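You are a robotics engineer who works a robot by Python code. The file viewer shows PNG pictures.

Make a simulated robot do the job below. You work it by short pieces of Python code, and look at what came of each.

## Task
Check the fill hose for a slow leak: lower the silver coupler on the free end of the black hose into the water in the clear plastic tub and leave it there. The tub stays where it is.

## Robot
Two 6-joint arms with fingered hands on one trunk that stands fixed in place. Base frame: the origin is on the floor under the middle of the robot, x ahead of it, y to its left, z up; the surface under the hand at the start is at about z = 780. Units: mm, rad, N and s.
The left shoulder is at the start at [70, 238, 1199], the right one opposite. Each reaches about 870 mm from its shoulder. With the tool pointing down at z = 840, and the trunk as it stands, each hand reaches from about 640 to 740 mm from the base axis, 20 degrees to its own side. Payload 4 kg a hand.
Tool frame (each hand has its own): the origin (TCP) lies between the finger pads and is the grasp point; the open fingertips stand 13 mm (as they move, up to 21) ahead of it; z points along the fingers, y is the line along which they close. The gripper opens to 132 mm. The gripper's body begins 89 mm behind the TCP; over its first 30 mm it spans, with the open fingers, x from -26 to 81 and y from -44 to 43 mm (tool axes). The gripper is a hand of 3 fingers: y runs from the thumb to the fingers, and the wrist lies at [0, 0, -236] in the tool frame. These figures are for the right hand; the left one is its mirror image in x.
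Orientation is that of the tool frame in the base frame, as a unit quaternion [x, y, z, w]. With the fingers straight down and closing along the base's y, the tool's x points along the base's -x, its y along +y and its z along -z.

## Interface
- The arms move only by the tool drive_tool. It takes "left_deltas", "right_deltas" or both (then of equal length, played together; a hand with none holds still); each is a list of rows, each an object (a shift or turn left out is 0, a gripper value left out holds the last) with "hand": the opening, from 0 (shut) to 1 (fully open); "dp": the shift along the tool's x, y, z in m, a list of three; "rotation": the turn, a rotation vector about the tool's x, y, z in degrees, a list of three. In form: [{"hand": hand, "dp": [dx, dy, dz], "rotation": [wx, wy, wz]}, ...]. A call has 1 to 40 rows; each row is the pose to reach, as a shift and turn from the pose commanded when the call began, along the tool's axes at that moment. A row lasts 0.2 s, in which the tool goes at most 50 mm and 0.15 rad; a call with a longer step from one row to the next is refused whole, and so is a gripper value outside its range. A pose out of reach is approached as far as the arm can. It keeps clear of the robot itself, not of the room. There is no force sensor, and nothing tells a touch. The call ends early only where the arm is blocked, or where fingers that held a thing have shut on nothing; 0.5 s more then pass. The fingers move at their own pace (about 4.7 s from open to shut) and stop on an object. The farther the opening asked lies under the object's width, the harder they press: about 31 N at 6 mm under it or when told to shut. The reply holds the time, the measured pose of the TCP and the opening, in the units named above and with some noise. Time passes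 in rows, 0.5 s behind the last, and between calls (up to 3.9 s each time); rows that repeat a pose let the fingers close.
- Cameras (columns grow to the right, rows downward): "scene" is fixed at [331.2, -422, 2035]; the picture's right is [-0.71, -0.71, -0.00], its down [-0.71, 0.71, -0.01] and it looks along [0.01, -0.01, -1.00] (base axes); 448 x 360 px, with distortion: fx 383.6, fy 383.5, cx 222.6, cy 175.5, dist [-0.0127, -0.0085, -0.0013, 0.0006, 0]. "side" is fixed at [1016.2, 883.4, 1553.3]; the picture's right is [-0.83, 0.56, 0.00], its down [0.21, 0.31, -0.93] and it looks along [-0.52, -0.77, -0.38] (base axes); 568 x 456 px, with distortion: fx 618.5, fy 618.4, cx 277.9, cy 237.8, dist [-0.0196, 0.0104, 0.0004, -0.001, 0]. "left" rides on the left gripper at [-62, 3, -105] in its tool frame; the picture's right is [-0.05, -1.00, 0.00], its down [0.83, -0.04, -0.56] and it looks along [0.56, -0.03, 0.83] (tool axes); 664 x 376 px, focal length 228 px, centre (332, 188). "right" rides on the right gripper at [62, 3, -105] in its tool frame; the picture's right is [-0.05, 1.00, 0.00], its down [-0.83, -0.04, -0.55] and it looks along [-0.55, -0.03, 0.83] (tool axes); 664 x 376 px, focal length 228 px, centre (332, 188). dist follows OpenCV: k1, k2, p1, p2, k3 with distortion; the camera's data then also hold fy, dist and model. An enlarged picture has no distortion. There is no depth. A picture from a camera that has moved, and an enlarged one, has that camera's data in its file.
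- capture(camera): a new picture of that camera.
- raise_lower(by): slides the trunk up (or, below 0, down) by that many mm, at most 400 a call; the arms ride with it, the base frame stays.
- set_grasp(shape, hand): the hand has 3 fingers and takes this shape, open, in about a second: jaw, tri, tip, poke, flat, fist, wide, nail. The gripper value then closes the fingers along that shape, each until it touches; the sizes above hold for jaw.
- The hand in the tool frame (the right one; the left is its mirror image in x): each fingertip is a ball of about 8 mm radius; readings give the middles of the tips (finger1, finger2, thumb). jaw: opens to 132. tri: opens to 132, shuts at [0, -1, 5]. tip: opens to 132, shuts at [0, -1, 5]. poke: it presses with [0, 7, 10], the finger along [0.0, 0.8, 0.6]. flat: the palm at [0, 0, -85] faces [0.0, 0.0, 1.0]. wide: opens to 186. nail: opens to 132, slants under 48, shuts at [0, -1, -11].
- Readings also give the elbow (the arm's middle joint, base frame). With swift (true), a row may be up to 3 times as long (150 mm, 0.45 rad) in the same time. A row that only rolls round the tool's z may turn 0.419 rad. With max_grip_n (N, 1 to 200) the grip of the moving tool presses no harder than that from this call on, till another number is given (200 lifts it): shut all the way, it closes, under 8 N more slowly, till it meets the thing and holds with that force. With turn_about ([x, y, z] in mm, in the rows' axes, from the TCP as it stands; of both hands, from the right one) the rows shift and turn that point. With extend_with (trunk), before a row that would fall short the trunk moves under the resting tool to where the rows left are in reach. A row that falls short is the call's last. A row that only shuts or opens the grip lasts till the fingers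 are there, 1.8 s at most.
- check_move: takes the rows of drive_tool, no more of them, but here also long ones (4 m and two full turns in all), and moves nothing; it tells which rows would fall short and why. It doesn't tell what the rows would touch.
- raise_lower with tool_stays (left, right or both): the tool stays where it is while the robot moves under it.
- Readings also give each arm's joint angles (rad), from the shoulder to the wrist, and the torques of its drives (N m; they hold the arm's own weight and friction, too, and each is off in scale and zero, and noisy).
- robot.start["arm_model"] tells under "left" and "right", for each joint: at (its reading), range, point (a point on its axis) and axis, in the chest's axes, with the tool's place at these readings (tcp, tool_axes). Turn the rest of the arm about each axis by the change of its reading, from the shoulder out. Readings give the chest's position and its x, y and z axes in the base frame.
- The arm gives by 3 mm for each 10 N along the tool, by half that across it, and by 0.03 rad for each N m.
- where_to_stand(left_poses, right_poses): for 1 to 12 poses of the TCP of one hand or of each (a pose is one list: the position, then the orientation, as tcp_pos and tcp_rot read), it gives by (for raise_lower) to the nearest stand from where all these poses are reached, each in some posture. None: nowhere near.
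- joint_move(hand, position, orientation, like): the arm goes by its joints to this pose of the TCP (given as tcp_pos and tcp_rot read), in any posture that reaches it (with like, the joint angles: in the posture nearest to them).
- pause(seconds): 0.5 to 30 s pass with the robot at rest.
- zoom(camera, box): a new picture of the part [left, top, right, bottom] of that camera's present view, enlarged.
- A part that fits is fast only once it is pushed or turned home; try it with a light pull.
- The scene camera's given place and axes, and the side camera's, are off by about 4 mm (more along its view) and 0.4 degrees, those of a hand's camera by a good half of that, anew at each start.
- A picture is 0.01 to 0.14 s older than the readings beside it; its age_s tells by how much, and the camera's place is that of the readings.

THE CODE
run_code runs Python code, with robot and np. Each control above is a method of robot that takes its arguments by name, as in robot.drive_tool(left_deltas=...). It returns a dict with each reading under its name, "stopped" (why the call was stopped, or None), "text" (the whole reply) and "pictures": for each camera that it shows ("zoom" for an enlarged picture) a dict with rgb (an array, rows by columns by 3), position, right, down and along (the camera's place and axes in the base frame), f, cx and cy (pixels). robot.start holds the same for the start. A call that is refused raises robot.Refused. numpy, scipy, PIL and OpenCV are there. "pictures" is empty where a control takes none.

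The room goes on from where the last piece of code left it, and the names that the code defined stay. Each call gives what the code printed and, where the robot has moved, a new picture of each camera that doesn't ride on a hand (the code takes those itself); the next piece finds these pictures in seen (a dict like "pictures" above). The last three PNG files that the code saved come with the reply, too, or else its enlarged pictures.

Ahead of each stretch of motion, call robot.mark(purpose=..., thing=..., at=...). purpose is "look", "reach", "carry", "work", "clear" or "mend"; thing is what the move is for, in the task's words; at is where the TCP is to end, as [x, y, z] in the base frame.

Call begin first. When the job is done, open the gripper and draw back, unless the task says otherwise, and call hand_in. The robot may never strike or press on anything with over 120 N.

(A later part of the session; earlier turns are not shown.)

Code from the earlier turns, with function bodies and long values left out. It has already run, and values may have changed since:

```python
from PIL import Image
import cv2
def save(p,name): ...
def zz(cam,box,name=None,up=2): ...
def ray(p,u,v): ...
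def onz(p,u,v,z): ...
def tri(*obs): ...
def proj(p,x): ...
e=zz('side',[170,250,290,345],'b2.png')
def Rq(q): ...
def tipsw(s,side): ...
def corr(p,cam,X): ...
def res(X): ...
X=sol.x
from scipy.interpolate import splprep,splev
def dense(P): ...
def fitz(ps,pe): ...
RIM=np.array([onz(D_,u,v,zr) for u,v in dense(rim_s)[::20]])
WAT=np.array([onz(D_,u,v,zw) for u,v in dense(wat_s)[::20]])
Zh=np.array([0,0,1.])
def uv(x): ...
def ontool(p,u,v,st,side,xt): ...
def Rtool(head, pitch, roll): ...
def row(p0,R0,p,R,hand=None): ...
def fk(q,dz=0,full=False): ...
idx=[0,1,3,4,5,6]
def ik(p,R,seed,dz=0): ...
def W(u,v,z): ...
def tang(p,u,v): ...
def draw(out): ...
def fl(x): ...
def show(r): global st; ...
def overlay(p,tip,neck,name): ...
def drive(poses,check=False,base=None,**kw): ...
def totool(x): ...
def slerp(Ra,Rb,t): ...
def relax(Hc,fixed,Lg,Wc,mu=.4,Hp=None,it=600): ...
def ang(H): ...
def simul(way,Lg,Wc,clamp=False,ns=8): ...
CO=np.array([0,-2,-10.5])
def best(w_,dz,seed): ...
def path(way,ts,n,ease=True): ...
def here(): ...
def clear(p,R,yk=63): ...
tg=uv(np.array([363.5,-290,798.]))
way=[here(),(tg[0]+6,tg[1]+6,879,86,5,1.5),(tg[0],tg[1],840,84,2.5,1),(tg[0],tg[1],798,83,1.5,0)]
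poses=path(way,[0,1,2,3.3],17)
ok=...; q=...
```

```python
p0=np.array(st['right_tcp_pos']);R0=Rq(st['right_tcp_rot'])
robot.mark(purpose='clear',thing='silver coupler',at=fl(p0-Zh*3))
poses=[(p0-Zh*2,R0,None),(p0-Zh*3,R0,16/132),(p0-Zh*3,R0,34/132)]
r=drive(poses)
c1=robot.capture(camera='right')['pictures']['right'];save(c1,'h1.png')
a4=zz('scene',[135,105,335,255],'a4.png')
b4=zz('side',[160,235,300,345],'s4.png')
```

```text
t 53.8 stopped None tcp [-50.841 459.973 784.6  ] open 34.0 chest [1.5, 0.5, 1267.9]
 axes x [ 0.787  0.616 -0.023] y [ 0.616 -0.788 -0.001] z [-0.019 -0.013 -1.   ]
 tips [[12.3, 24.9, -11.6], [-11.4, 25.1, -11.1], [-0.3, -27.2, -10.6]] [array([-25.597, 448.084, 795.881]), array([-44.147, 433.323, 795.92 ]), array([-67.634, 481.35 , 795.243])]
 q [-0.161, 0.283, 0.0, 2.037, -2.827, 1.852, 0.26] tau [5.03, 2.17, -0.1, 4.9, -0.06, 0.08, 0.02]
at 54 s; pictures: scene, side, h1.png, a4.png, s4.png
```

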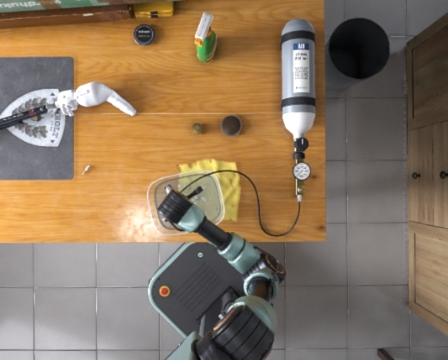

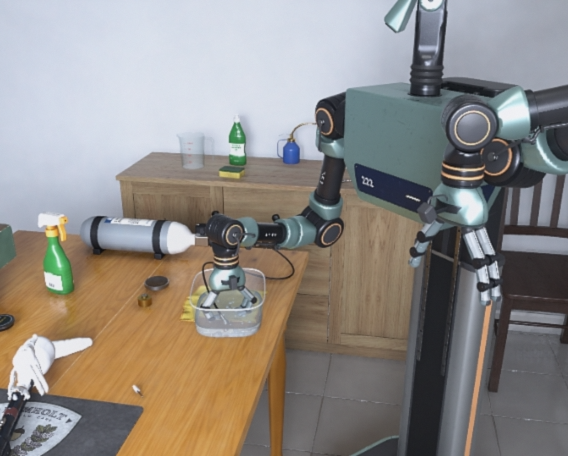

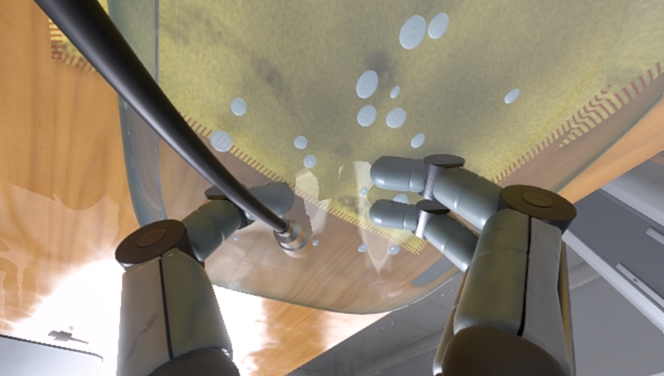

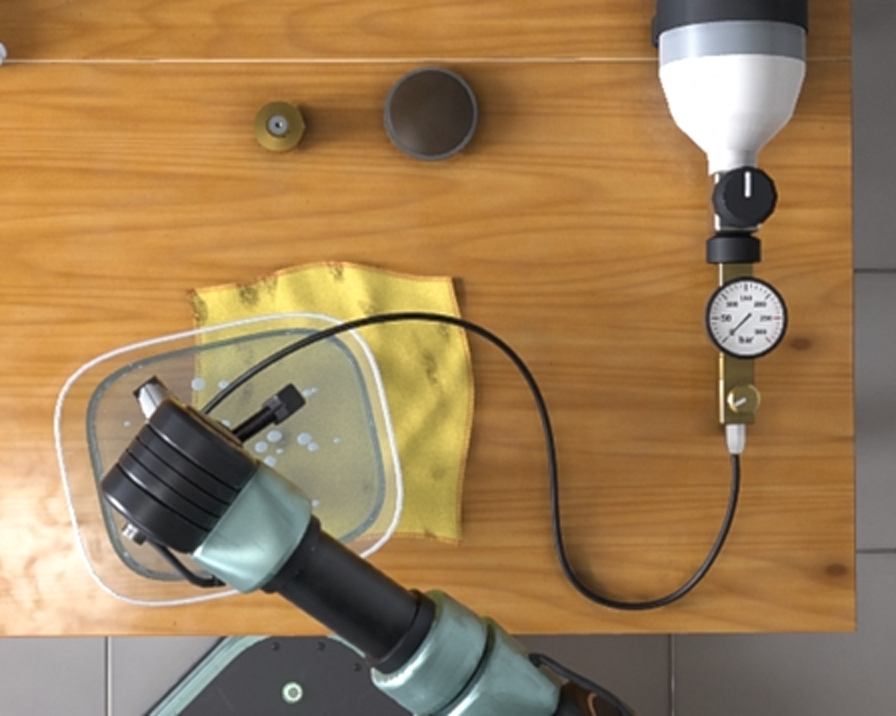

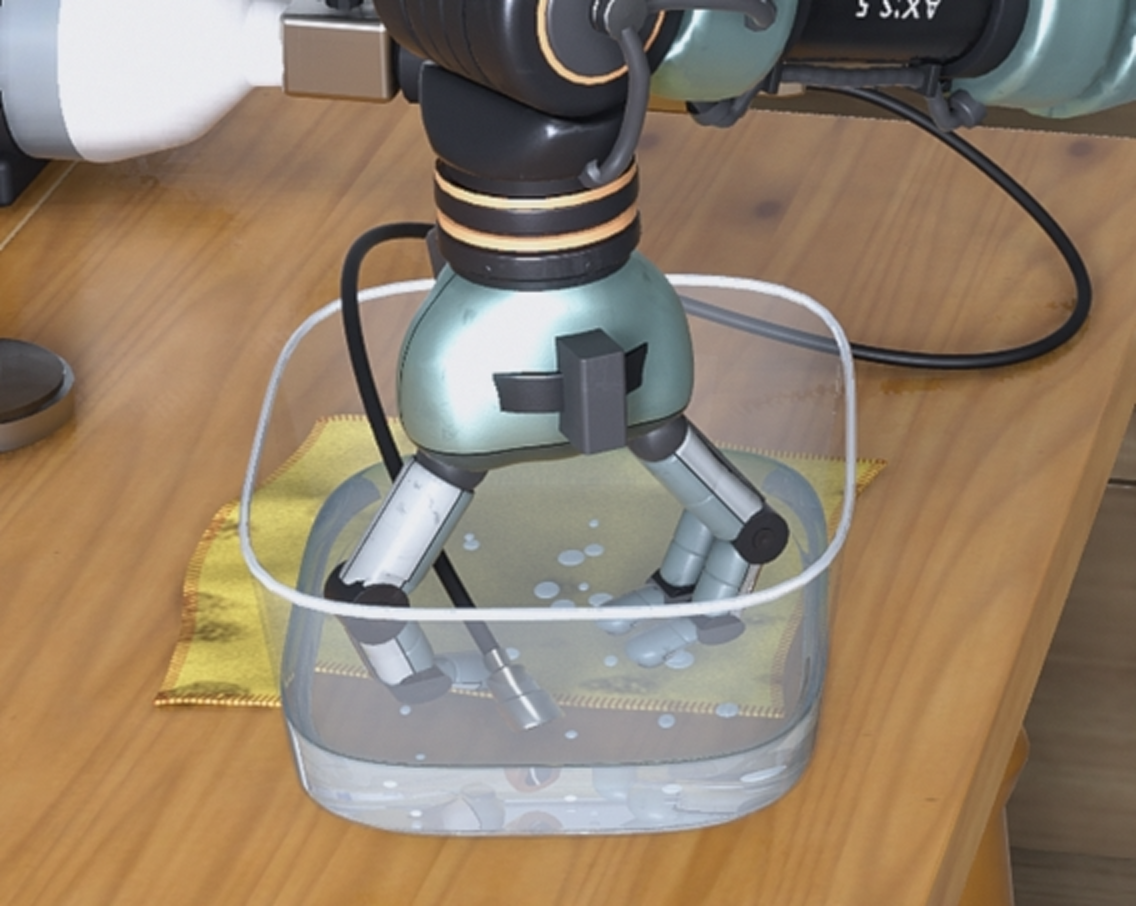

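```python
C1=corr(c1,'right',X);B4=corr(b4,'side',X);A4=corr(a4,'scene',X)
c2=zz('right',[190,150,370,280],'h2.png',up=2);C2=corr(c2,'right',X)
b5=zz('side',[192,280,262,335],'s5.png');B5=corr(b5,'side',X)
def match(pa,La,pb,Lb,zr_=(785,930)):
    t_,_=splprep(np.array(Lb,float).T,s=0,k=min(3,len(Lb)-1));Db=np.array(splev(np.linspace(-.03,1.03,3000),t_)).T;out=[]
    for u,v in La:
        zs=np.arange(zr_[0],zr_[1],.2);ee=[np.min(np.linalg.norm(Db-proj(pb,onz(pa,u,v,z)),axis=1)) for z in zs];out.append(onz(pa,u,v,zs[np.argmin(ee)]))
    return np.array(out)
hs=[(351,300),(358,360),(378,425),(398,475),(441,563),(465,605),(482,637),(493,657)]
HH=match(C1,[(283,228),(262,213),(240,195),(200,157),(150,102),(100,45),(62,2)],B4,hs,(785,880))
for x in HH:print(x.round(1),totool(x).round(1))
print('knuckles',ontool(C1,151,238,st,'right',11),ontool(C1,228,190,st,'right',10.5),ontool(C1,539,203,st,'right',23),ontool(C1,443,160,st,'right',22.5))
for nm,ob in (('neck',((C1,286,230),(B4,493,658))),('tip',((C1,296,247),(B4,538,718)))):
    x,e_=tri(*ob);print(nm,x,totool(x),e_)
```

```text
[ 386.5 -279.3  811. ] [-13.6 -23.9 -26.1]
[ 386.5 -299.6  823. ] [  6.3 -26.4 -38.5]
[ 386.4 -314.2  830.8] [ 20.6 -28.1 -46.6]
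[ 385.1 -332.8  840.6] [ 39.  -29.1 -56.9]
[ 383.3 -347.   847.6] [ 53.2 -29.1 -64.2]
[ 381.9 -355.6  852. ] [ 61.8 -28.7 -68.8]
[ 381.2 -360.   854.2] [ 66.1 -28.5 -71.1]
knuckles [ 11.    -56.754 -54.358] [ 10.5   -42.311 -27.801] [ 23.     53.831 -59.969] [ 22.5    40.553 -33.419]
neck [ 385.857 -280.739  813.292] [-12.14  -23.477 -28.389] [1.6, 1.6]
tip [ 386.615 -257.218  804.038] [-35.362 -21.361 -18.608] [0.4, 0.4]
at 54 s; pictures: h2.png, s5.png
```

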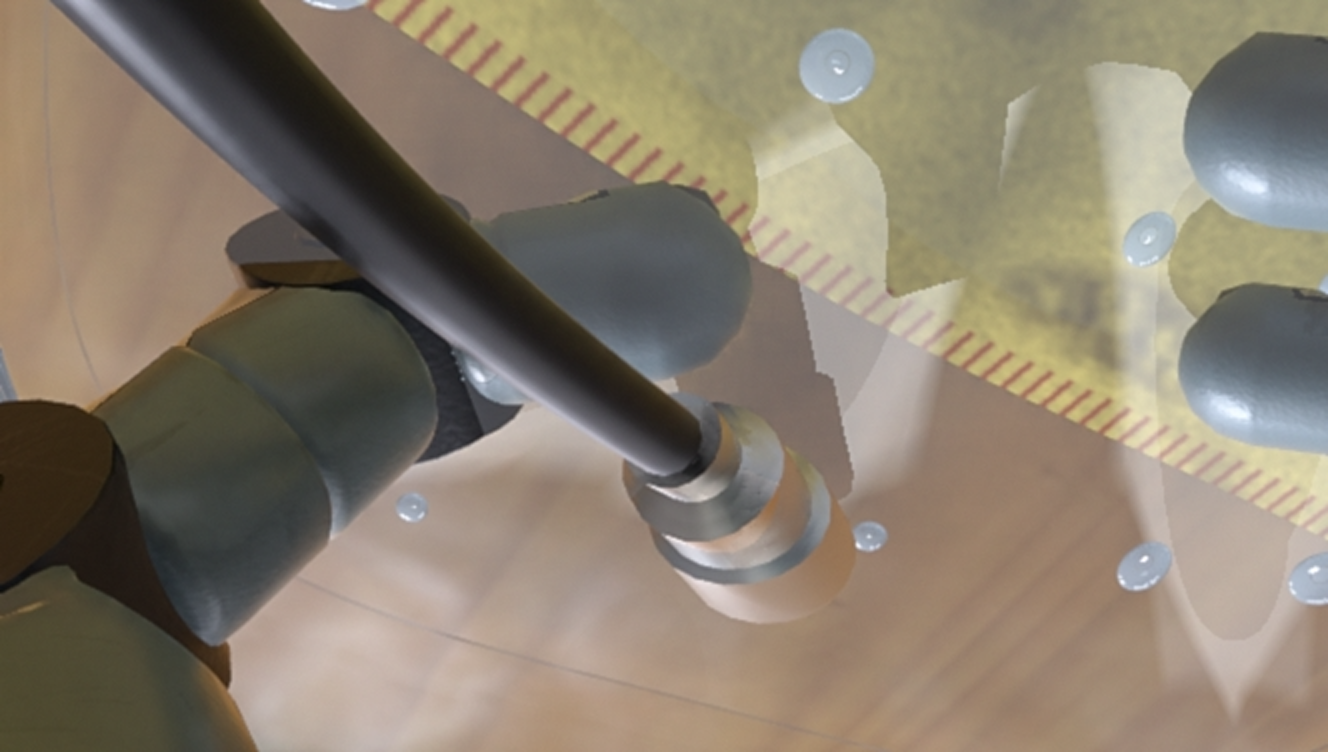

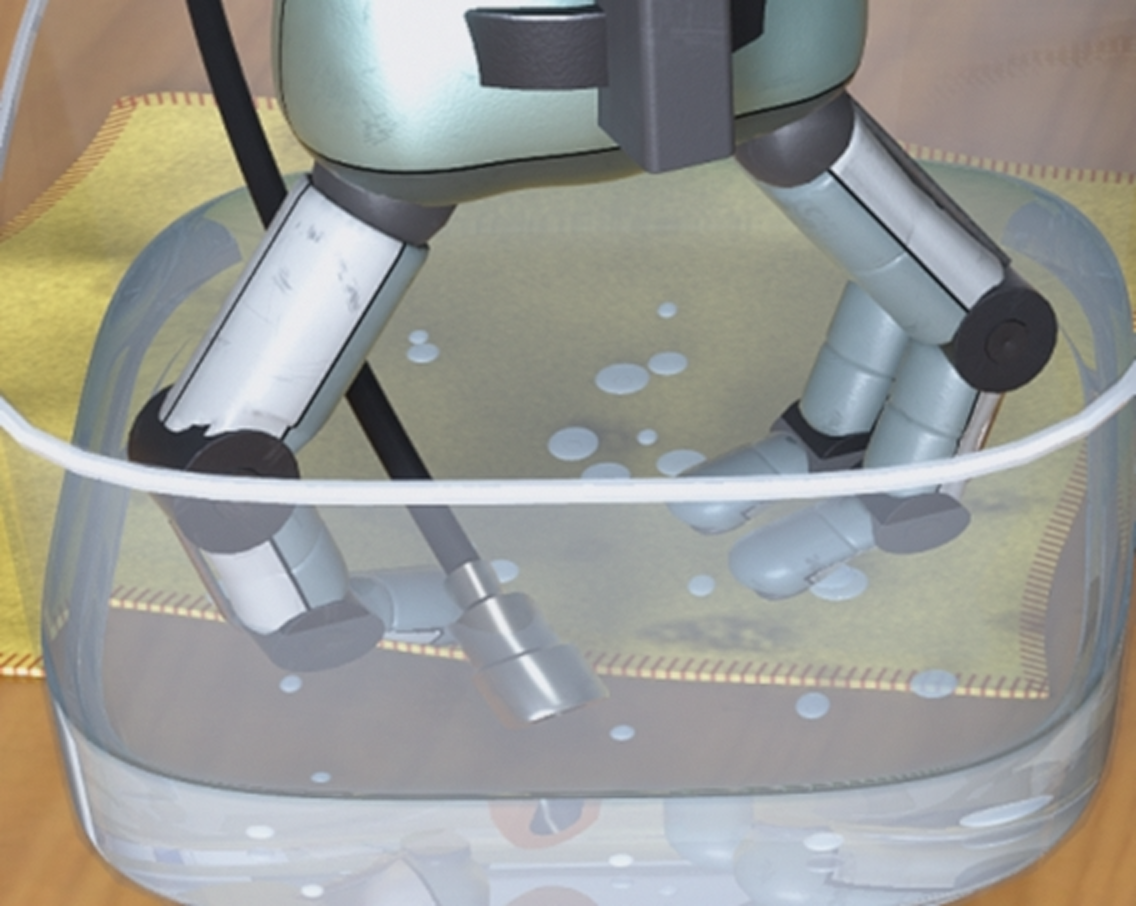

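```python
a5=zz('scene',[140,165,215,240],'a5.png');A5=corr(a5,'scene',X)
c3=zz('right',[90,160,310,290],'h3.png',up=2);C3=corr(c3,'right',X)
print('side: thumb mid',ontool(B5,245,482,st,'right',-11),'finger mid',ontool(B5,1006,342,st,'right',-23))
p0=np.array(st['right_tcp_pos']);R0=Rq(st['right_tcp_rot'])
im=np.ascontiguousarray(a5['rgb']).copy()
for t in ([11,-66,-54],[-11,-66,-54],[11,-72,-54],[-11,-72,-54]):cv2.circle(im,tuple(int(v) for v in proj(A5,p0+R0@t)),3,(255,0,0),-1)
cv2.polylines(im,[np.array([proj(A5,x) for x in RIM]).round().astype(np.int32)],True,(0,160,0),1)
Image.fromarray(im).save('a5.png')
```

```text
side: thumb mid [-11.    -58.569 -52.522] finger mid [-23.     59.271 -52.51 ]
at 54 s; pictures: h3.png, a5.png
```

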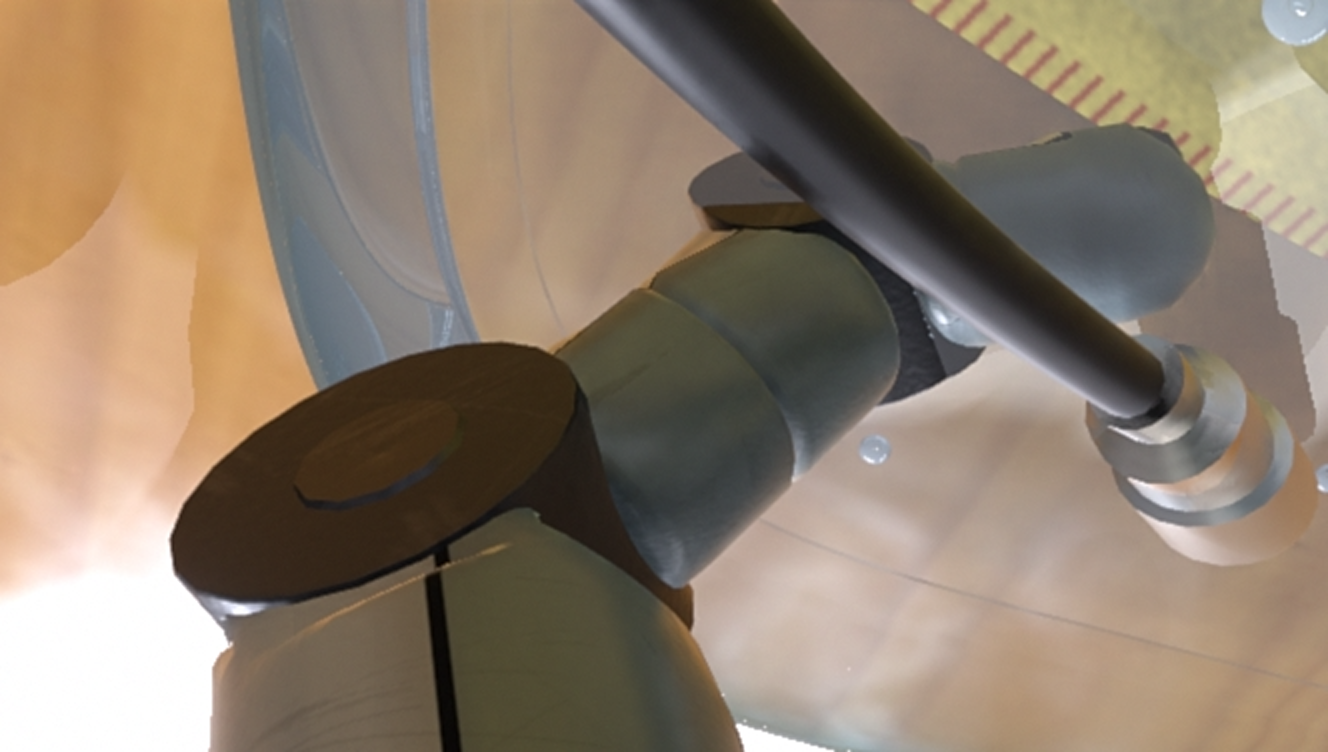

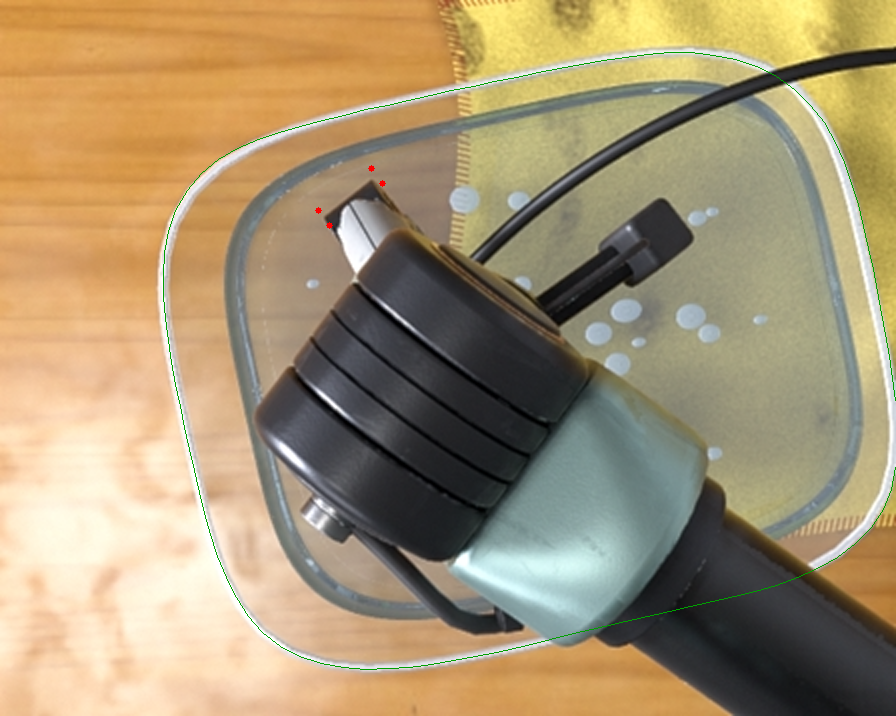

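```python
h0=here();print(h0)
sh=R0@np.array([-7,-7.5,0]);c0=W(*h0[:3])
poses=[]
for f_,dz_,pt,ro,op in ((.25,1,1.8,0,39),(.6,2.5,2.3,0,44),(.9,4.5,2.8,0,47),(1,8,3,0,47),(1,15,3.2,0,47),(1,25,3.5,.3,47),(1,37,3.8,.7,47),(1,48,4.2,1,47)):
    R=Rtool(h0[3],pt,ro);poses.append((c0+sh*f_+Zh*dz_-R@CO,R,op/132))
drive(poses,check=True)
q=np.array(st['right_joint angles']);ok=True
for p,R,_ in poses:
    q,er=ik(p,R,q,69);cl=clear(p,R,62);ok&=er<.5 and min(cl)>4
    print(p.round(),q[idx].round(2),er,cl)
if ok:
    robot.mark(purpose='clear',thing='silver coupler',at=[380.,-345.,990.])
    r=drive(poses)
    c1=robot.capture(camera='right')['pictures']['right'];save(c1,'h1.png')
    b4=zz('side',[160,235,300,345],'s4.png')
```

```text
(np.float64(-51.87557223000456), np.float64(461.6835547123179), np.float64(795.1001658838813), np.float64(83.03018184748579), np.float64(1.3034812030039533), np.float64(0.08292774259541409))
every row is in reach
right fingertips at the last pose, as now bent (base frame): [[344.0, -293.0, 842.0], [347.0, -269.0, 844.0], [397.0, -287.0, 844.0]]
[ 363. -288.  786.] [-0.15  0.28  2.03 -2.82  1.85  0.26] 0.0 [10, 18, 29, 10, 49]
[ 366. -285.  787.] [-0.14  0.28  2.02 -2.81  1.86  0.26] 0.0 [9, 17, 31, 12, 45]
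[ 369. -284.  789.] [-0.13  0.28  2.02 -2.8   1.86  0.26] 0.0 [8, 15, 32, 13, 43]
[ 370. -283.  793.] [-0.13  0.28  2.03 -2.79  1.87  0.27] 0.0 [8, 15, 33, 14, 42]
[ 370. -283.  800.] [-0.12  0.29  2.04 -2.78  1.89  0.28] 0.0 [8, 16, 34, 15, 44]
[ 370. -283.  810.] [-0.12  0.31  2.07 -2.75  1.91  0.3 ] 0.0 [10, 18, 35, 16, 45]
[ 370. -283.  822.] [-0.11  0.33  2.1  -2.72  1.93  0.32] 0.0 [11, 20, 35, 16, 47]
[ 370. -283.  833.] [-0.11  0.35  2.13 -2.69  1.95  0.35] 0.0 [11, 20, 35, 16, 49]
t 56.0 stopped None tcp [-62.791 460.609 832.8  ] open 48.2 chest [1.5, 0.4, 1267.9]
 axes x [ 0.785  0.615 -0.074] y [ 0.615 -0.788 -0.022] z [-0.072 -0.028 -0.997]
 tips [[11.8, 31.2, -11.0], [-12.0, 30.4, -11.2], [-0.3, -33.1, -11.4]] [array([-33.545, 443.581, 842.199]), array([-52.709, 429.582, 844.168]), array([-82.569, 486.827, 844.93 ])]
 q [-0.115, 0.358, 0.0, 2.142, -2.683, 1.943, 0.356] tau [6.15, 3.12, 0.09, 4.4, 0.03, 0.02, 0.03]
at 56 s; pictures: scene, side, h1.png, s4.png
```

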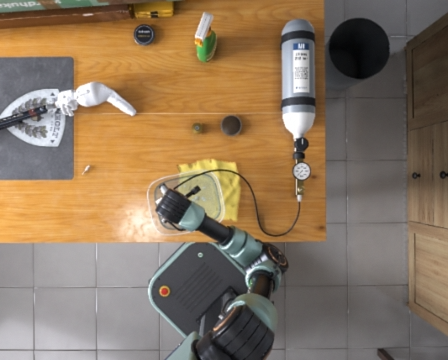

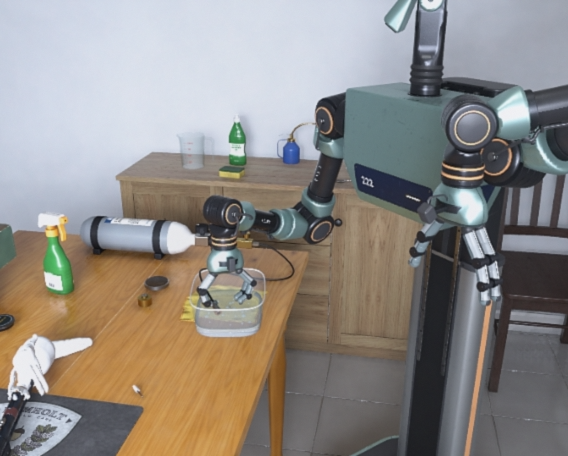

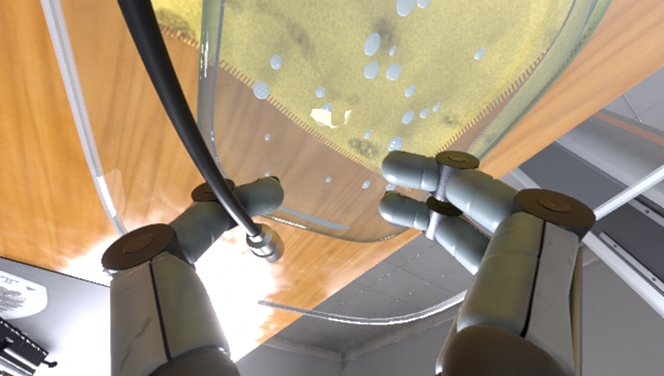

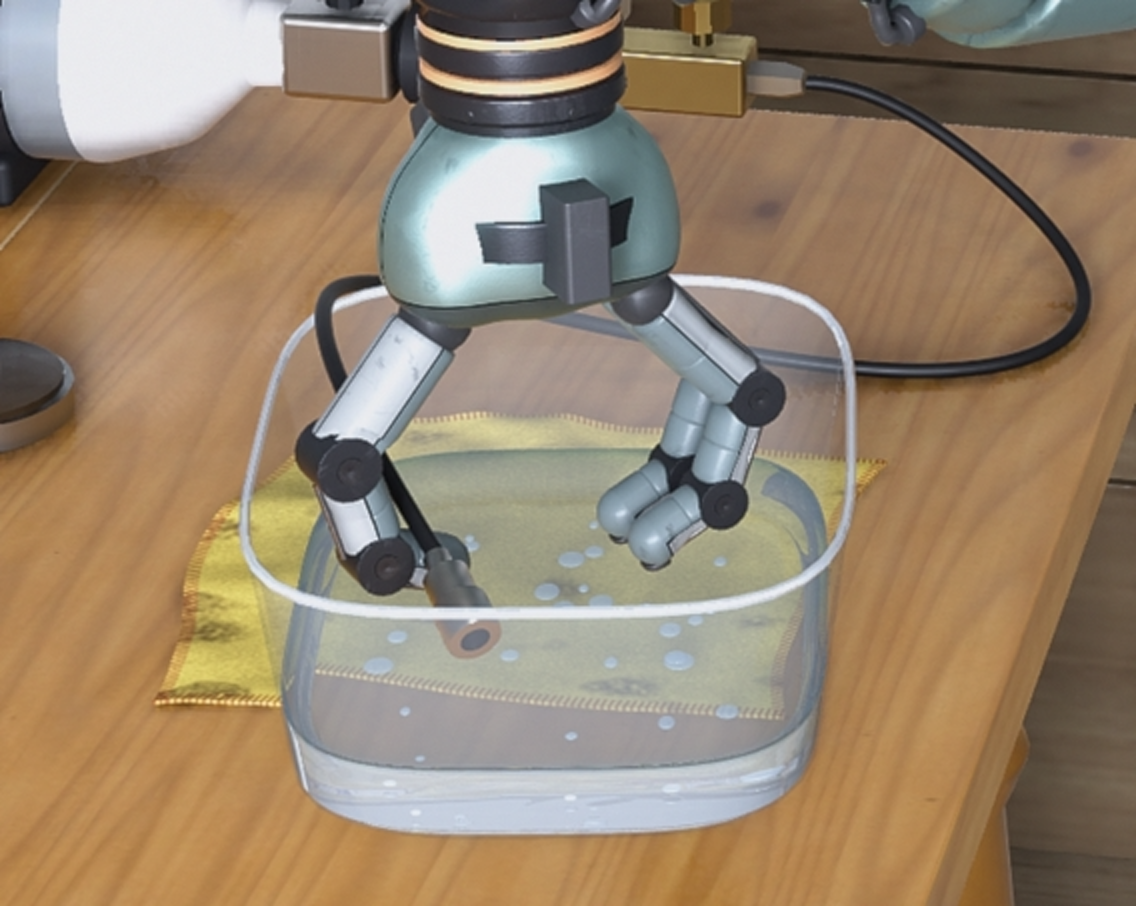

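```python
def clear2(p,R):
    out=[]
    for t,rad in (([11,-62.5,-53],9),([11,-63,-19],8),([0,-61,5],9),([-23,62.5,-53],9),([-23,63,-19],8),([-12,60,5],9)):
        x=p+R@t;f_=np.clip((x[2]-810)/57.5,-.5,1)
        dw=cv2.pointPolygonTest(WAT[:,:2].astype(np.float32),(float(x[0]),float(x[1])),True);dr=cv2.pointPolygonTest(RIM[:,:2].astype(np.float32),(float(x[0]),float(x[1])),True)-3
        out.append(round(float(dw+(dr-dw)*f_-rad)))
    return out
p0=np.array(st['right_tcp_pos']);R0=Rq(st['right_tcp_rot']);h0=here()
p1=np.array([366.5,-282.5,813]);R1=Rtool(83,3.5,0.5)
poses=[]
for f_,op in zip([.12,.35,.6,.8,.93,1,1,1,1,1,1,1],[48,48,52,57,62,67,73,79,85,91,97,103]):
    poses.append((p0+(p1-p0)*f_,slerp(R0,R1,f_),op/132))
drive(poses,check=True)
cl=[clear2(p,R) for p,R,_ in poses];print(cl[3],cl[-1])
if min(cl[-1])>=6:
    robot.mark(purpose='mend',thing='silver coupler',at=fl(p1))
    r=drive(poses)
    c1=robot.capture(camera='right')['pictures']['right'];save(c1,'h1.png')
    a4=zz('scene',[135,105,335,255],'a4.png')
    b4=zz('side',[160,235,300,345],'s4.png')
```

```text
every row is in reach
right fingertips at the last pose, as now bent (base frame): [[334.0, -293.0, 823.0], [337.0, -269.0, 825.0], [399.0, -289.0, 825.0]]
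[13, 10, 12, 13, 11, 14] [13, 10, 12, 13, 10, 14]
t 60.3 stopped None tcp [-59.821 460.185 813.2  ] open 100.4 chest [1.5, 0.4, 1267.9]
 axes x [ 0.785  0.616 -0.059] y [ 0.617 -0.787 -0.009] z [-0.052 -0.029 -0.998]
 tips [[12.5, 58.9, 5.4], [-11.9, 58.9, 4.7], [-0.8, -59.7, 4.1]] [array([-13.95 , 421.377, 806.534]), array([-33.077, 406.361, 808.663]), array([-97.489, 506.558, 809.704])]
 q [-0.129, 0.325, 0.0, 2.096, -2.738, 1.911, 0.314] tau [5.61, 2.42, -0.09, 4.7, -0.02, 0.09, 0.01]
at 60 s; pictures: scene, side, h1.png, a4.png, s4.png
```

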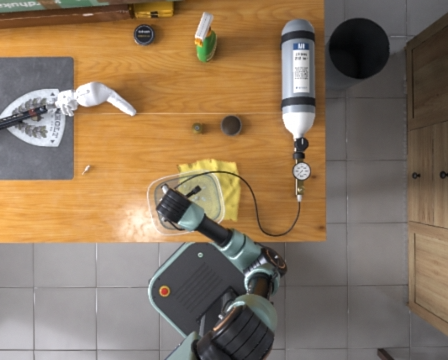

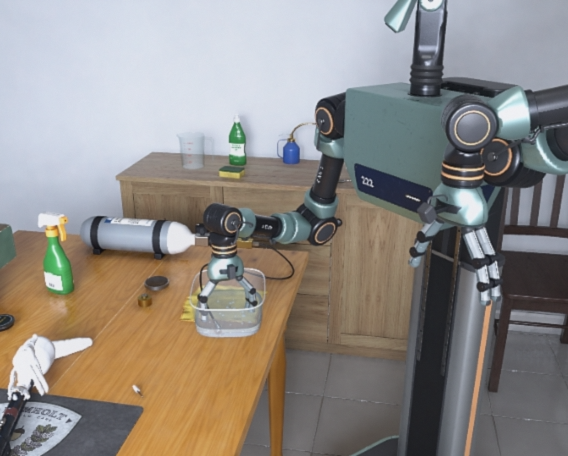

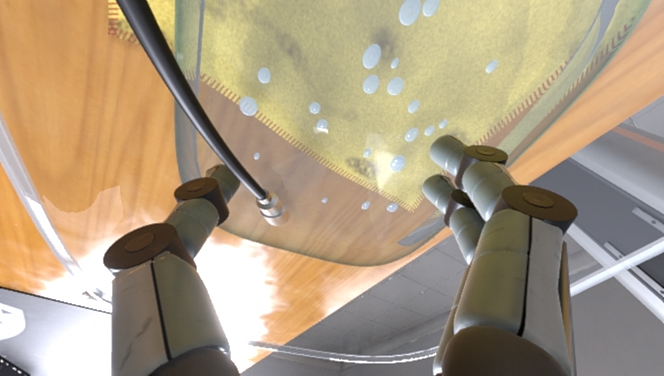

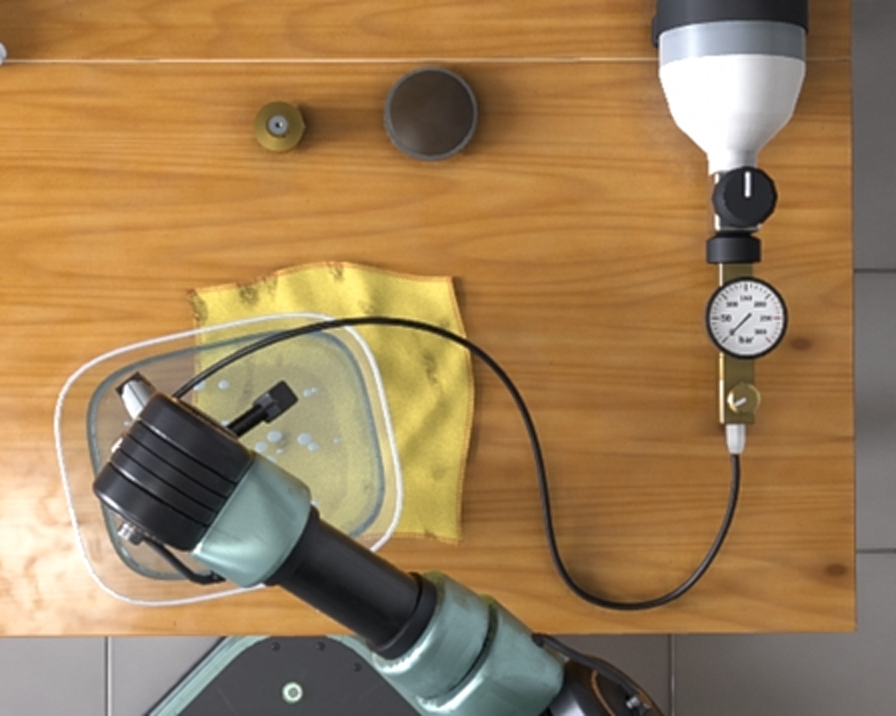

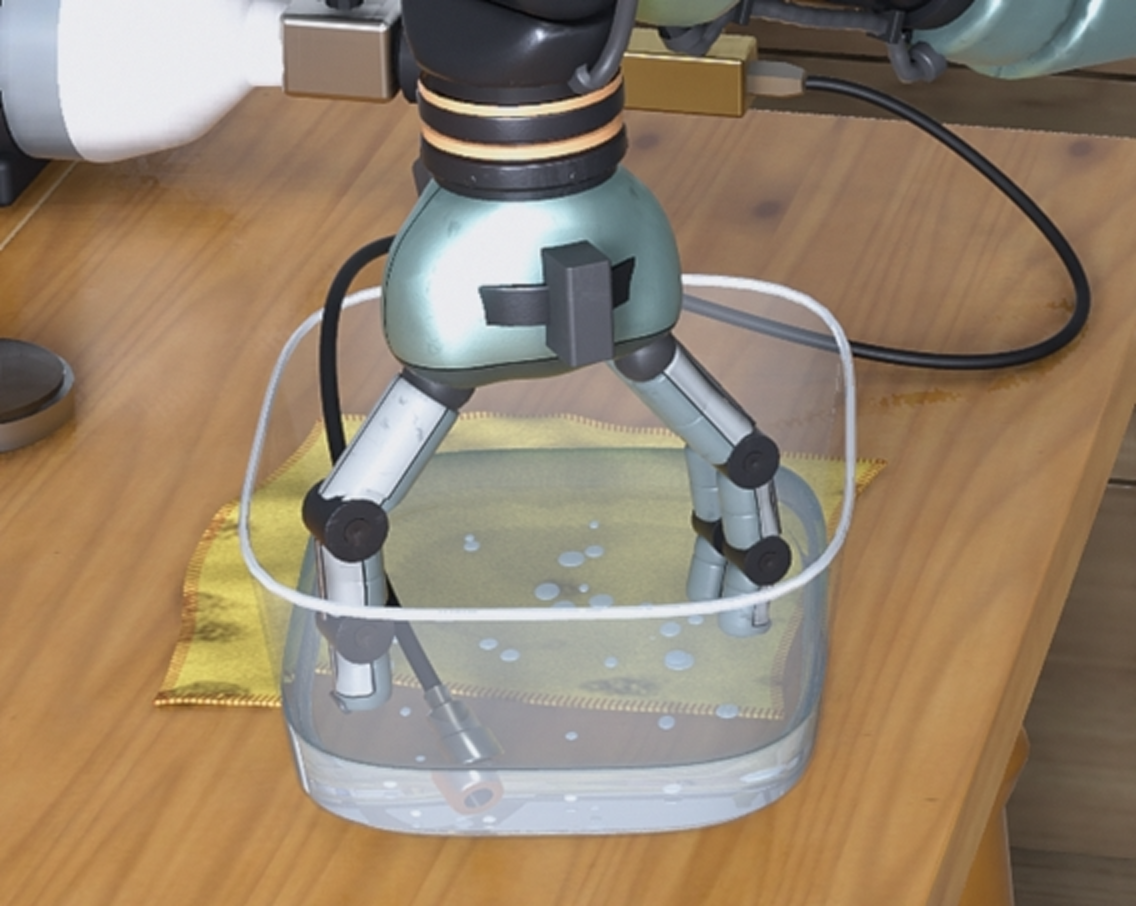

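```python
C1=corr(c1,'right',X);B4=corr(b4,'side',X);A4=corr(a4,'scene',X)
hs=[(329,330),(329,390),(336,450),(388,590),(403,630),(420,662),(433,688)]
HH=match(C1,[(261,195),(245,178),(225,155),(200,122),(170,72),(140,15)],B4,hs,(785,880))
for x in HH:print(x.round(1),totool(x).round(1))
c2=zz('right',[160,110,340,250],'h2.png',up=2)
print('thumb',ontool(C1,141,243,st,'right',11),ontool(C1,196,188,st,'right',10.5))
```

```text
[ 410.  -275.6  810.4] [-12.3 -41.1   3.9]
[ 408.8 -294.4  820.2] [  5.9 -42.2  -7. ]
[ 406.  -313.1  831. ] [ 24.1 -41.8 -18.9]
[ 403.5 -330.1  839.4] [ 40.8 -41.4 -28.3]
[ 400.2 -346.1  845.6] [ 56.7 -40.2 -35.4]
[ 396.9 -358.1  850.2] [ 68.6 -38.3 -40.7]
thumb [ 11.    -59.45  -53.707] [ 10.5   -57.979 -21.509]
at 60 s; pictures: h2.png
```

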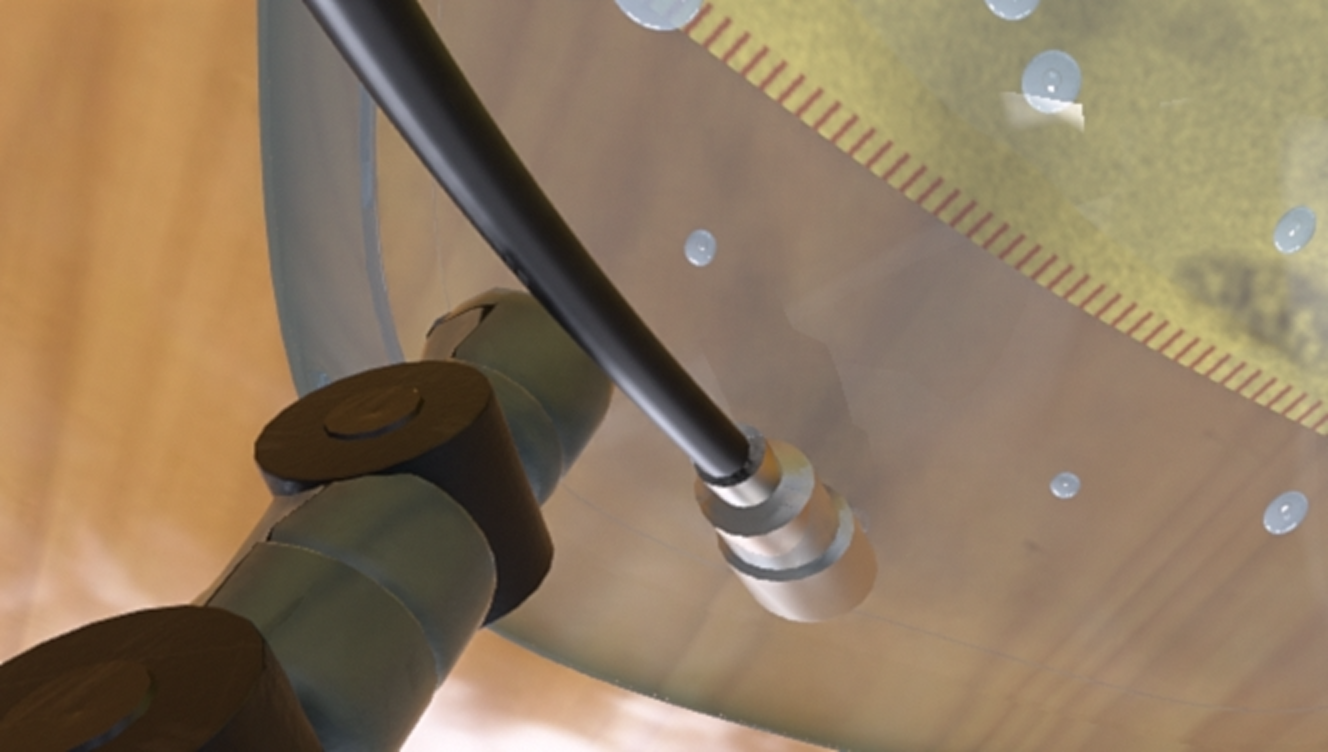

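```python
h0=here()
way=[h0,(h0[0],h0[1],h0[2]+35,83,4.8,1.3),(h0[0],h0[1],h0[2]+80,82,7,4),(h0[0]+14,h0[1]+22,975,76,10,7),(h0[0]+45,h0[1]+75,1030,66,12,6)]
poses=path(way,[0,.8,1.6,2.7,4],15)
op=100
for i_,(p,R,_) in enumerate(poses):
    if p[2]>915:op=min(132,op+5.6)
    poses[i_]=(p,R,op/132 if op>100 else None)
drive(poses,check=True)
q=np.array(st['right_joint angles']);ok=True
for p,R,hn in poses:
    q,er=ik(p,R,q,69);cl=clear2(p,R);ok&=er<.5 and (p[2]>895 or min(cl)>5)
    print(p.round(),q[idx].round(2),er,cl,hn)
if ok:
    robot.mark(purpose='clear',thing='silver coupler',at=fl(poses[-1][0]))
    r=drive(poses)
    c1=robot.capture(camera='right')['pictures']['right'];save(c1,'h1.png')
    a4=zz('scene',[135,105,335,255],'a4.png')
    b4=zz('side',[170,250,290,345],'s4.png')
```

```text
right hand would fall short: row 11, 12, 13, 14, 15 (row 11: the arm can't take that pose from this posture; short by 5.0 mm and 0.017 rad; the last pose is in reach with the trunk moved by -150.0 mm; with extend_with the robot looks for a place from which the rows are in reach)
right fingertips at the last pose, as now bent (base frame): [[333.0, -353.0, 1006.0], [343.0, -332.0, 1011.0], [444.0, -393.0, 1021.0]]
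[ 368. -283.  819.] [-0.12  0.33  2.1  -2.73  1.93  0.32] 0.0 [12, 9, 11, 14, 12, 15] None
[ 368. -283.  828.] [-0.11  0.35  2.12 -2.7   1.94  0.34] 0.0 [12, 11, 13, 14, 12, 16] None
[ 368. -283.  839.] [-0.11  0.37  2.15 -2.66  1.96  0.37] 0.0 [12, 12, 14, 14, 13, 17] None
[ 368. -283.  852.] [-0.1   0.41  2.18 -2.61  1.97  0.41] 0.0 [12, 13, 16, 14, 14, 18] None
[ 368. -283.  869.] [-0.09  0.46  2.22 -2.54  1.97  0.47] 0.0 [13, 13, 18, 13, 14, 20] None
[ 368. -283.  887.] [-0.08  0.52  2.27 -2.46  1.97  0.55] 0.0 [13, 13, 18, 13, 14, 20] None
[ 369. -284.  908.] [-0.07  0.61  2.31 -2.36  1.94  0.65] 0.0 [12, 12, 16, 13, 15, 21] None
[ 371. -291.  931.] [-0.06  0.76  2.34 -2.21  1.87  0.78] 0.0 [7, 6, 10, 18, 20, 27] 0.7999999999999999
[ 373. -301.  953.] [-0.06  0.96  2.36 -2.06  1.74  0.91] 0.0 [0, -1, 2, 24, 27, 34] 0.8424242424242423
[ 376. -311.  970.] [-0.08  1.16  2.37 -1.93  1.59  1.01] 0.0 [-7, -9, -6, 31, 34, 41] 0.8848484848484848
[ 379. -322.  985.] [-0.18  1.54  2.36 -1.74  1.24  1.1 ] 0.0 [-16, -18, -15, 40, 43, 49] 0.9272727272727271
[ 382. -334.  997.] [-0.15  1.57  2.33 -1.69  1.25  1.11] 6.4 [-25, -27, -25, 49, 52, 58] 0.9696969696969695
[ 385. -346. 1007.] [-0.11  1.57  2.29 -1.65  1.28  1.1 ] 11.5 [-35, -36, -35, 59, 62, 67] 1.0
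[ 388. -357. 1015.] [-0.08  1.57  2.26 -1.62  1.31  1.09] 15.2 [-43, -45, -44, 67, 70, 76] 1.0
[ 391. -366. 1020.] [-0.06  1.57  2.23 -1.6   1.32  1.09] 17.7 [-51, -52, -51, 74, 77, 70] 1.0
at 60 s; pictures: scene, side
```

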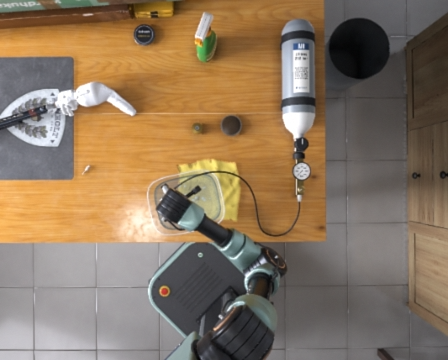

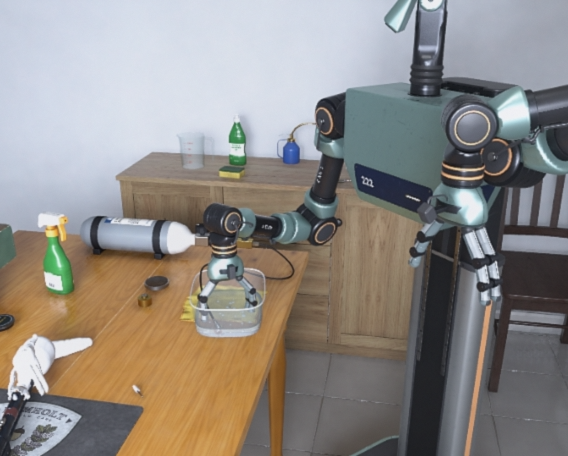

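```python
way=[h0,(h0[0],h0[1],h0[2]+35,83,4.8,1.3),(h0[0],h0[1],h0[2]+80,83,7,4),(h0[0]-2,h0[1]+6,965,83,9.5,6),(h0[0]-5,h0[1]+15,1020,83,10.5,6)]
poses=path(way,[0,.8,1.6,2.7,4],15)
op=100
for i_,(p,R,_) in enumerate(poses):
    if p[2]>915:op=min(132,op+5.6)
    poses[i_]=(p,R,op/132 if op>100 else None)
drive(poses,check=True)
q=np.array(st['right_joint angles']);ok=True
for p,R,hn in poses:
    q,er=ik(p,R,q,69);cl=clear2(p,R);ok&=er<.5 and q[1]<1.35 and (p[2]>895 or min(cl)>5)
    print(p.round(),q[idx].round(2),er,cl)
if ok:
    robot.mark(purpose='clear',thing='silver coupler',at=fl(poses[-1][0]))
    r=drive(poses)
    c1=robot.capture(camera='right')['pictures']['right'];save(c1,'h1.png')
    a4=zz('scene',[135,105,335,255],'a4.png')
    b4=zz('side',[170,250,290,345],'s4.png')
```

```text
every row is in reach
right fingertips at the last pose, as now bent (base frame): [[323.0, -293.0, 996.0], [326.0, -270.0, 1001.0], [442.0, -299.0, 1011.0]]
[ 368. -283.  819.] [-0.12  0.33  2.1  -2.73  1.93  0.32] 0.0 [12, 9, 11, 14, 12, 15]
[ 368. -283.  828.] [-0.11  0.35  2.12 -2.7   1.94  0.34] 0.0 [12, 10, 13, 14, 12, 16]
[ 368. -283.  839.] [-0.11  0.37  2.15 -2.66  1.96  0.37] 0.0 [12, 12, 14, 14, 13, 17]
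[ 368. -283.  852.] [-0.1   0.41  2.18 -2.61  1.97  0.41] 0.0 [12, 13, 16, 14, 14, 18]
[ 368. -283.  869.] [-0.09  0.46  2.22 -2.54  1.97  0.47] 0.0 [13, 13, 18, 13, 14, 20]
[ 368. -283.  888.] [-0.08  0.52  2.27 -2.46  1.97  0.54] 0.0 [13, 13, 18, 13, 14, 20]
[ 369. -283.  907.] [-0.07  0.59  2.3  -2.37  1.96  0.61] 0.0 [13, 13, 18, 13, 14, 21]
[ 371. -283.  926.] [-0.04  0.67  2.33 -2.27  1.94  0.68] 0.0 [11, 11, 16, 15, 16, 23]
[ 373. -284.  944.] [-0.01  0.74  2.35 -2.18  1.92  0.74] 0.0 [9, 9, 13, 17, 19, 25]
[ 375. -285.  960.] [ 0.03  0.79  2.36 -2.11  1.92  0.78] 0.0 [7, 6, 11, 19, 21, 28]
[ 377. -286.  974.] [ 0.06  0.82  2.36 -2.06  1.93  0.81] 0.0 [5, 4, 9, 21, 23, 30]
[ 379. -287.  986.] [ 0.1   0.84  2.36 -2.01  1.94  0.84] 0.0 [3, 2, 7, 24, 25, 32]
[ 380. -288.  996.] [ 0.13  0.86  2.36 -1.97  1.95  0.85] 0.0 [1, 1, 5, 25, 27, 33]
[ 382. -288. 1004.] [ 0.15  0.87  2.36 -1.95  1.96  0.87] 0.0 [-1, -1, 3, 27, 28, 35]
[ 383. -289. 1010.] [ 0.17  0.87  2.35 -1.93  1.97  0.87] 0.0 [-2, -2, 2, 28, 29, 36]
t 63.8 stopped None tcp [ -66.044  475.6   1010.2  ] open 131.2 chest [1.8, 0.0, 1267.9]
 axes x [ 0.78   0.601 -0.178] y [ 0.593 -0.799 -0.099] z [-0.201 -0.028 -0.979]
 tips [[12.0, 73.6, 4.3], [-11.7, 74.6, 5.4], [0.2, -75.1, 4.1]] [array([-13.911, 423.873, 996.561]), array([-32.017, 408.81 , 999.592]), array([-111.246,  535.617, 1013.597])]
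 q [0.173, 0.883, 0.0, 2.358, -1.923, 1.967, 0.881] tau [7.15, 7.44, 0.03, 1.77, 0.07, -0.14, 0.07]
at 64 s; pictures: scene, side, h1.png, a4.png, s4.png
```

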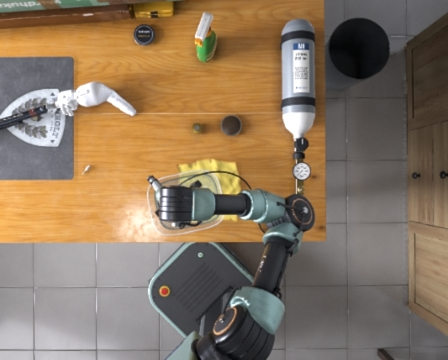

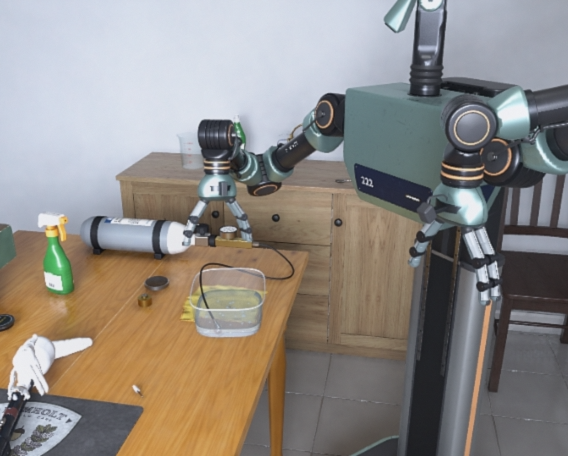

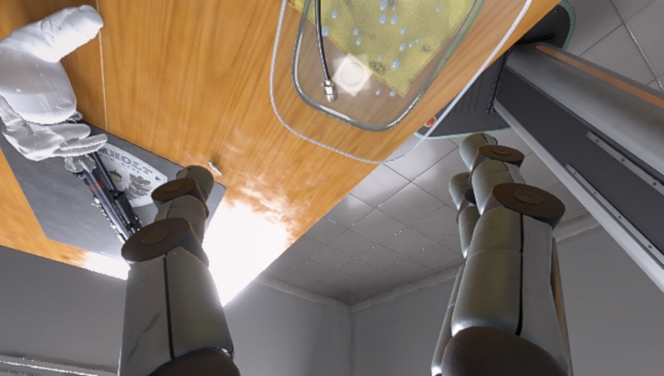

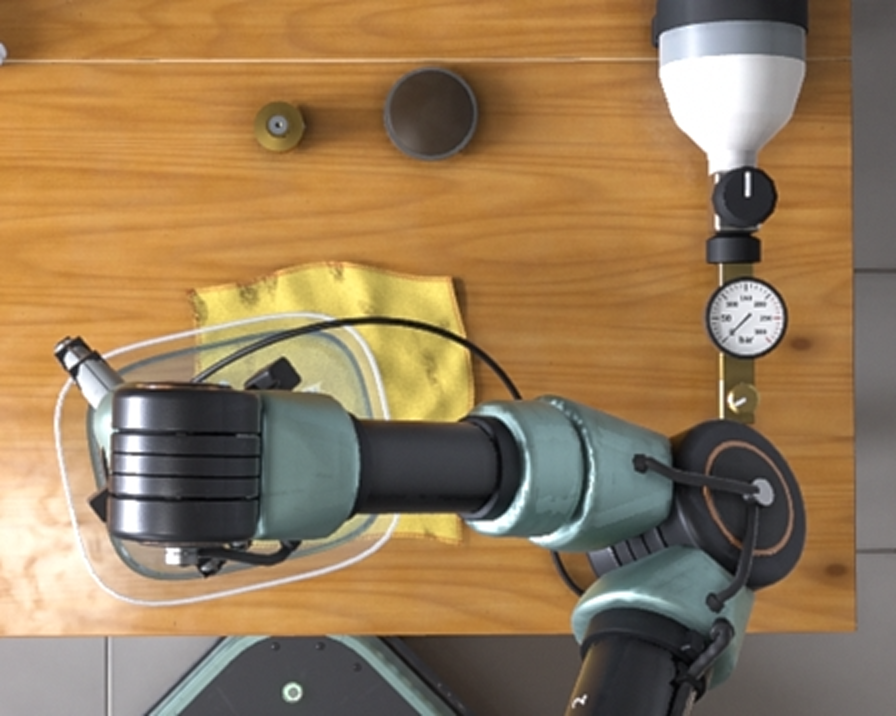

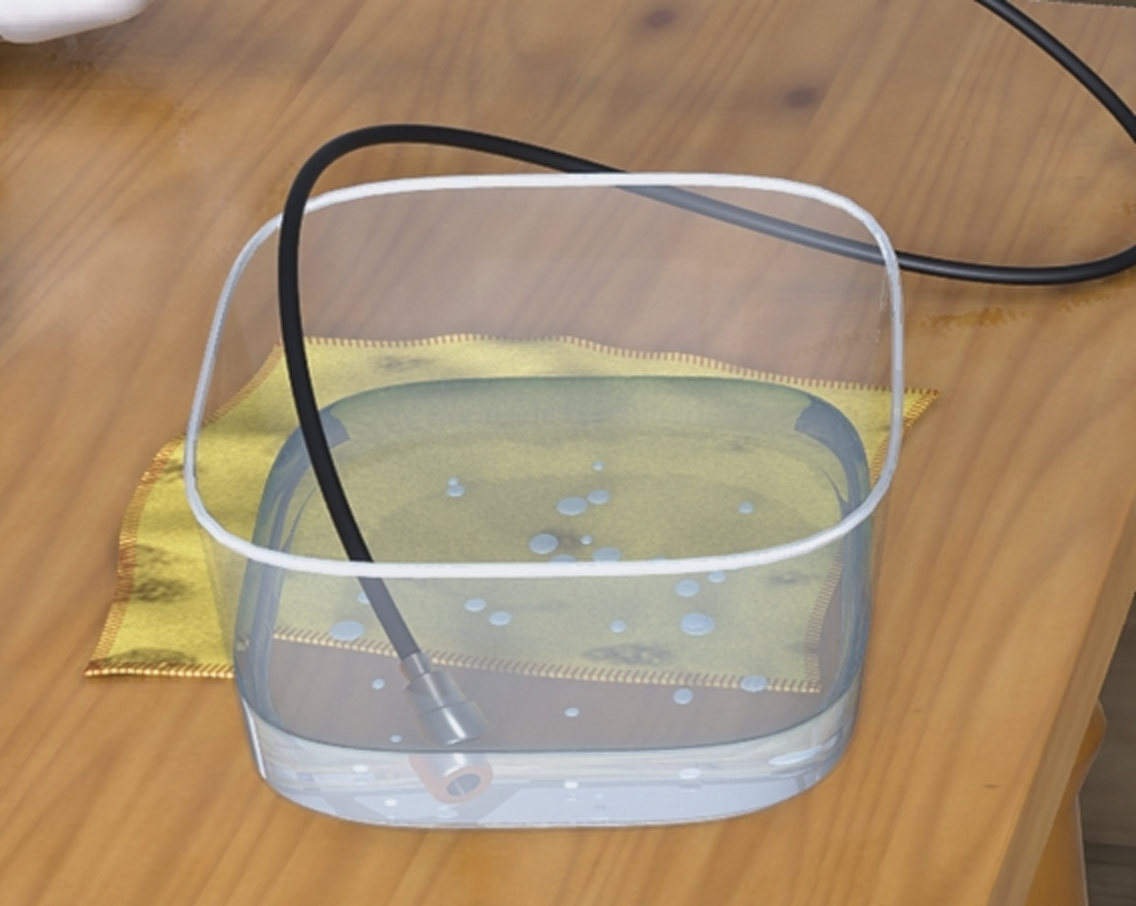

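```python
e1=zz('side',[190,295,250,342],'e1.png')
r=robot.pause(seconds=3)
e2=zz('side',[190,295,250,342],'e2.png')
e3=zz('right',[275,45,385,115],'e3.png')
b6=zz('side',[170,250,290,345])
def g_(p):return cv2.cvtColor(np.asarray(p['rgb']),cv2.COLOR_RGB2GRAY)
def shift(pa,pb,box):
    l_,t_,r_,b_=box;m_=cv2.matchTemplate(g_(pb),g_(pa)[t_:b_,l_:r_],cv2.TM_CCOEFF_NORMED);_,v_,_,lo=cv2.minMaxLoc(m_);return lo[0]-l_,lo[1]-t_,round(v_,2)
print('coupler shift px over the wait',shift(b4,b6,(385,620,500,810)),'tub rim shift px since the start',shift(e,b6,(760,480,910,580)))
```

```text
coupler shift px over the wait (0, 0, 1.0) tub rim shift px since the start (0, 1, 0.97)
at 67 s; pictures: scene, side, e1.png, e2.png, e3.png
```

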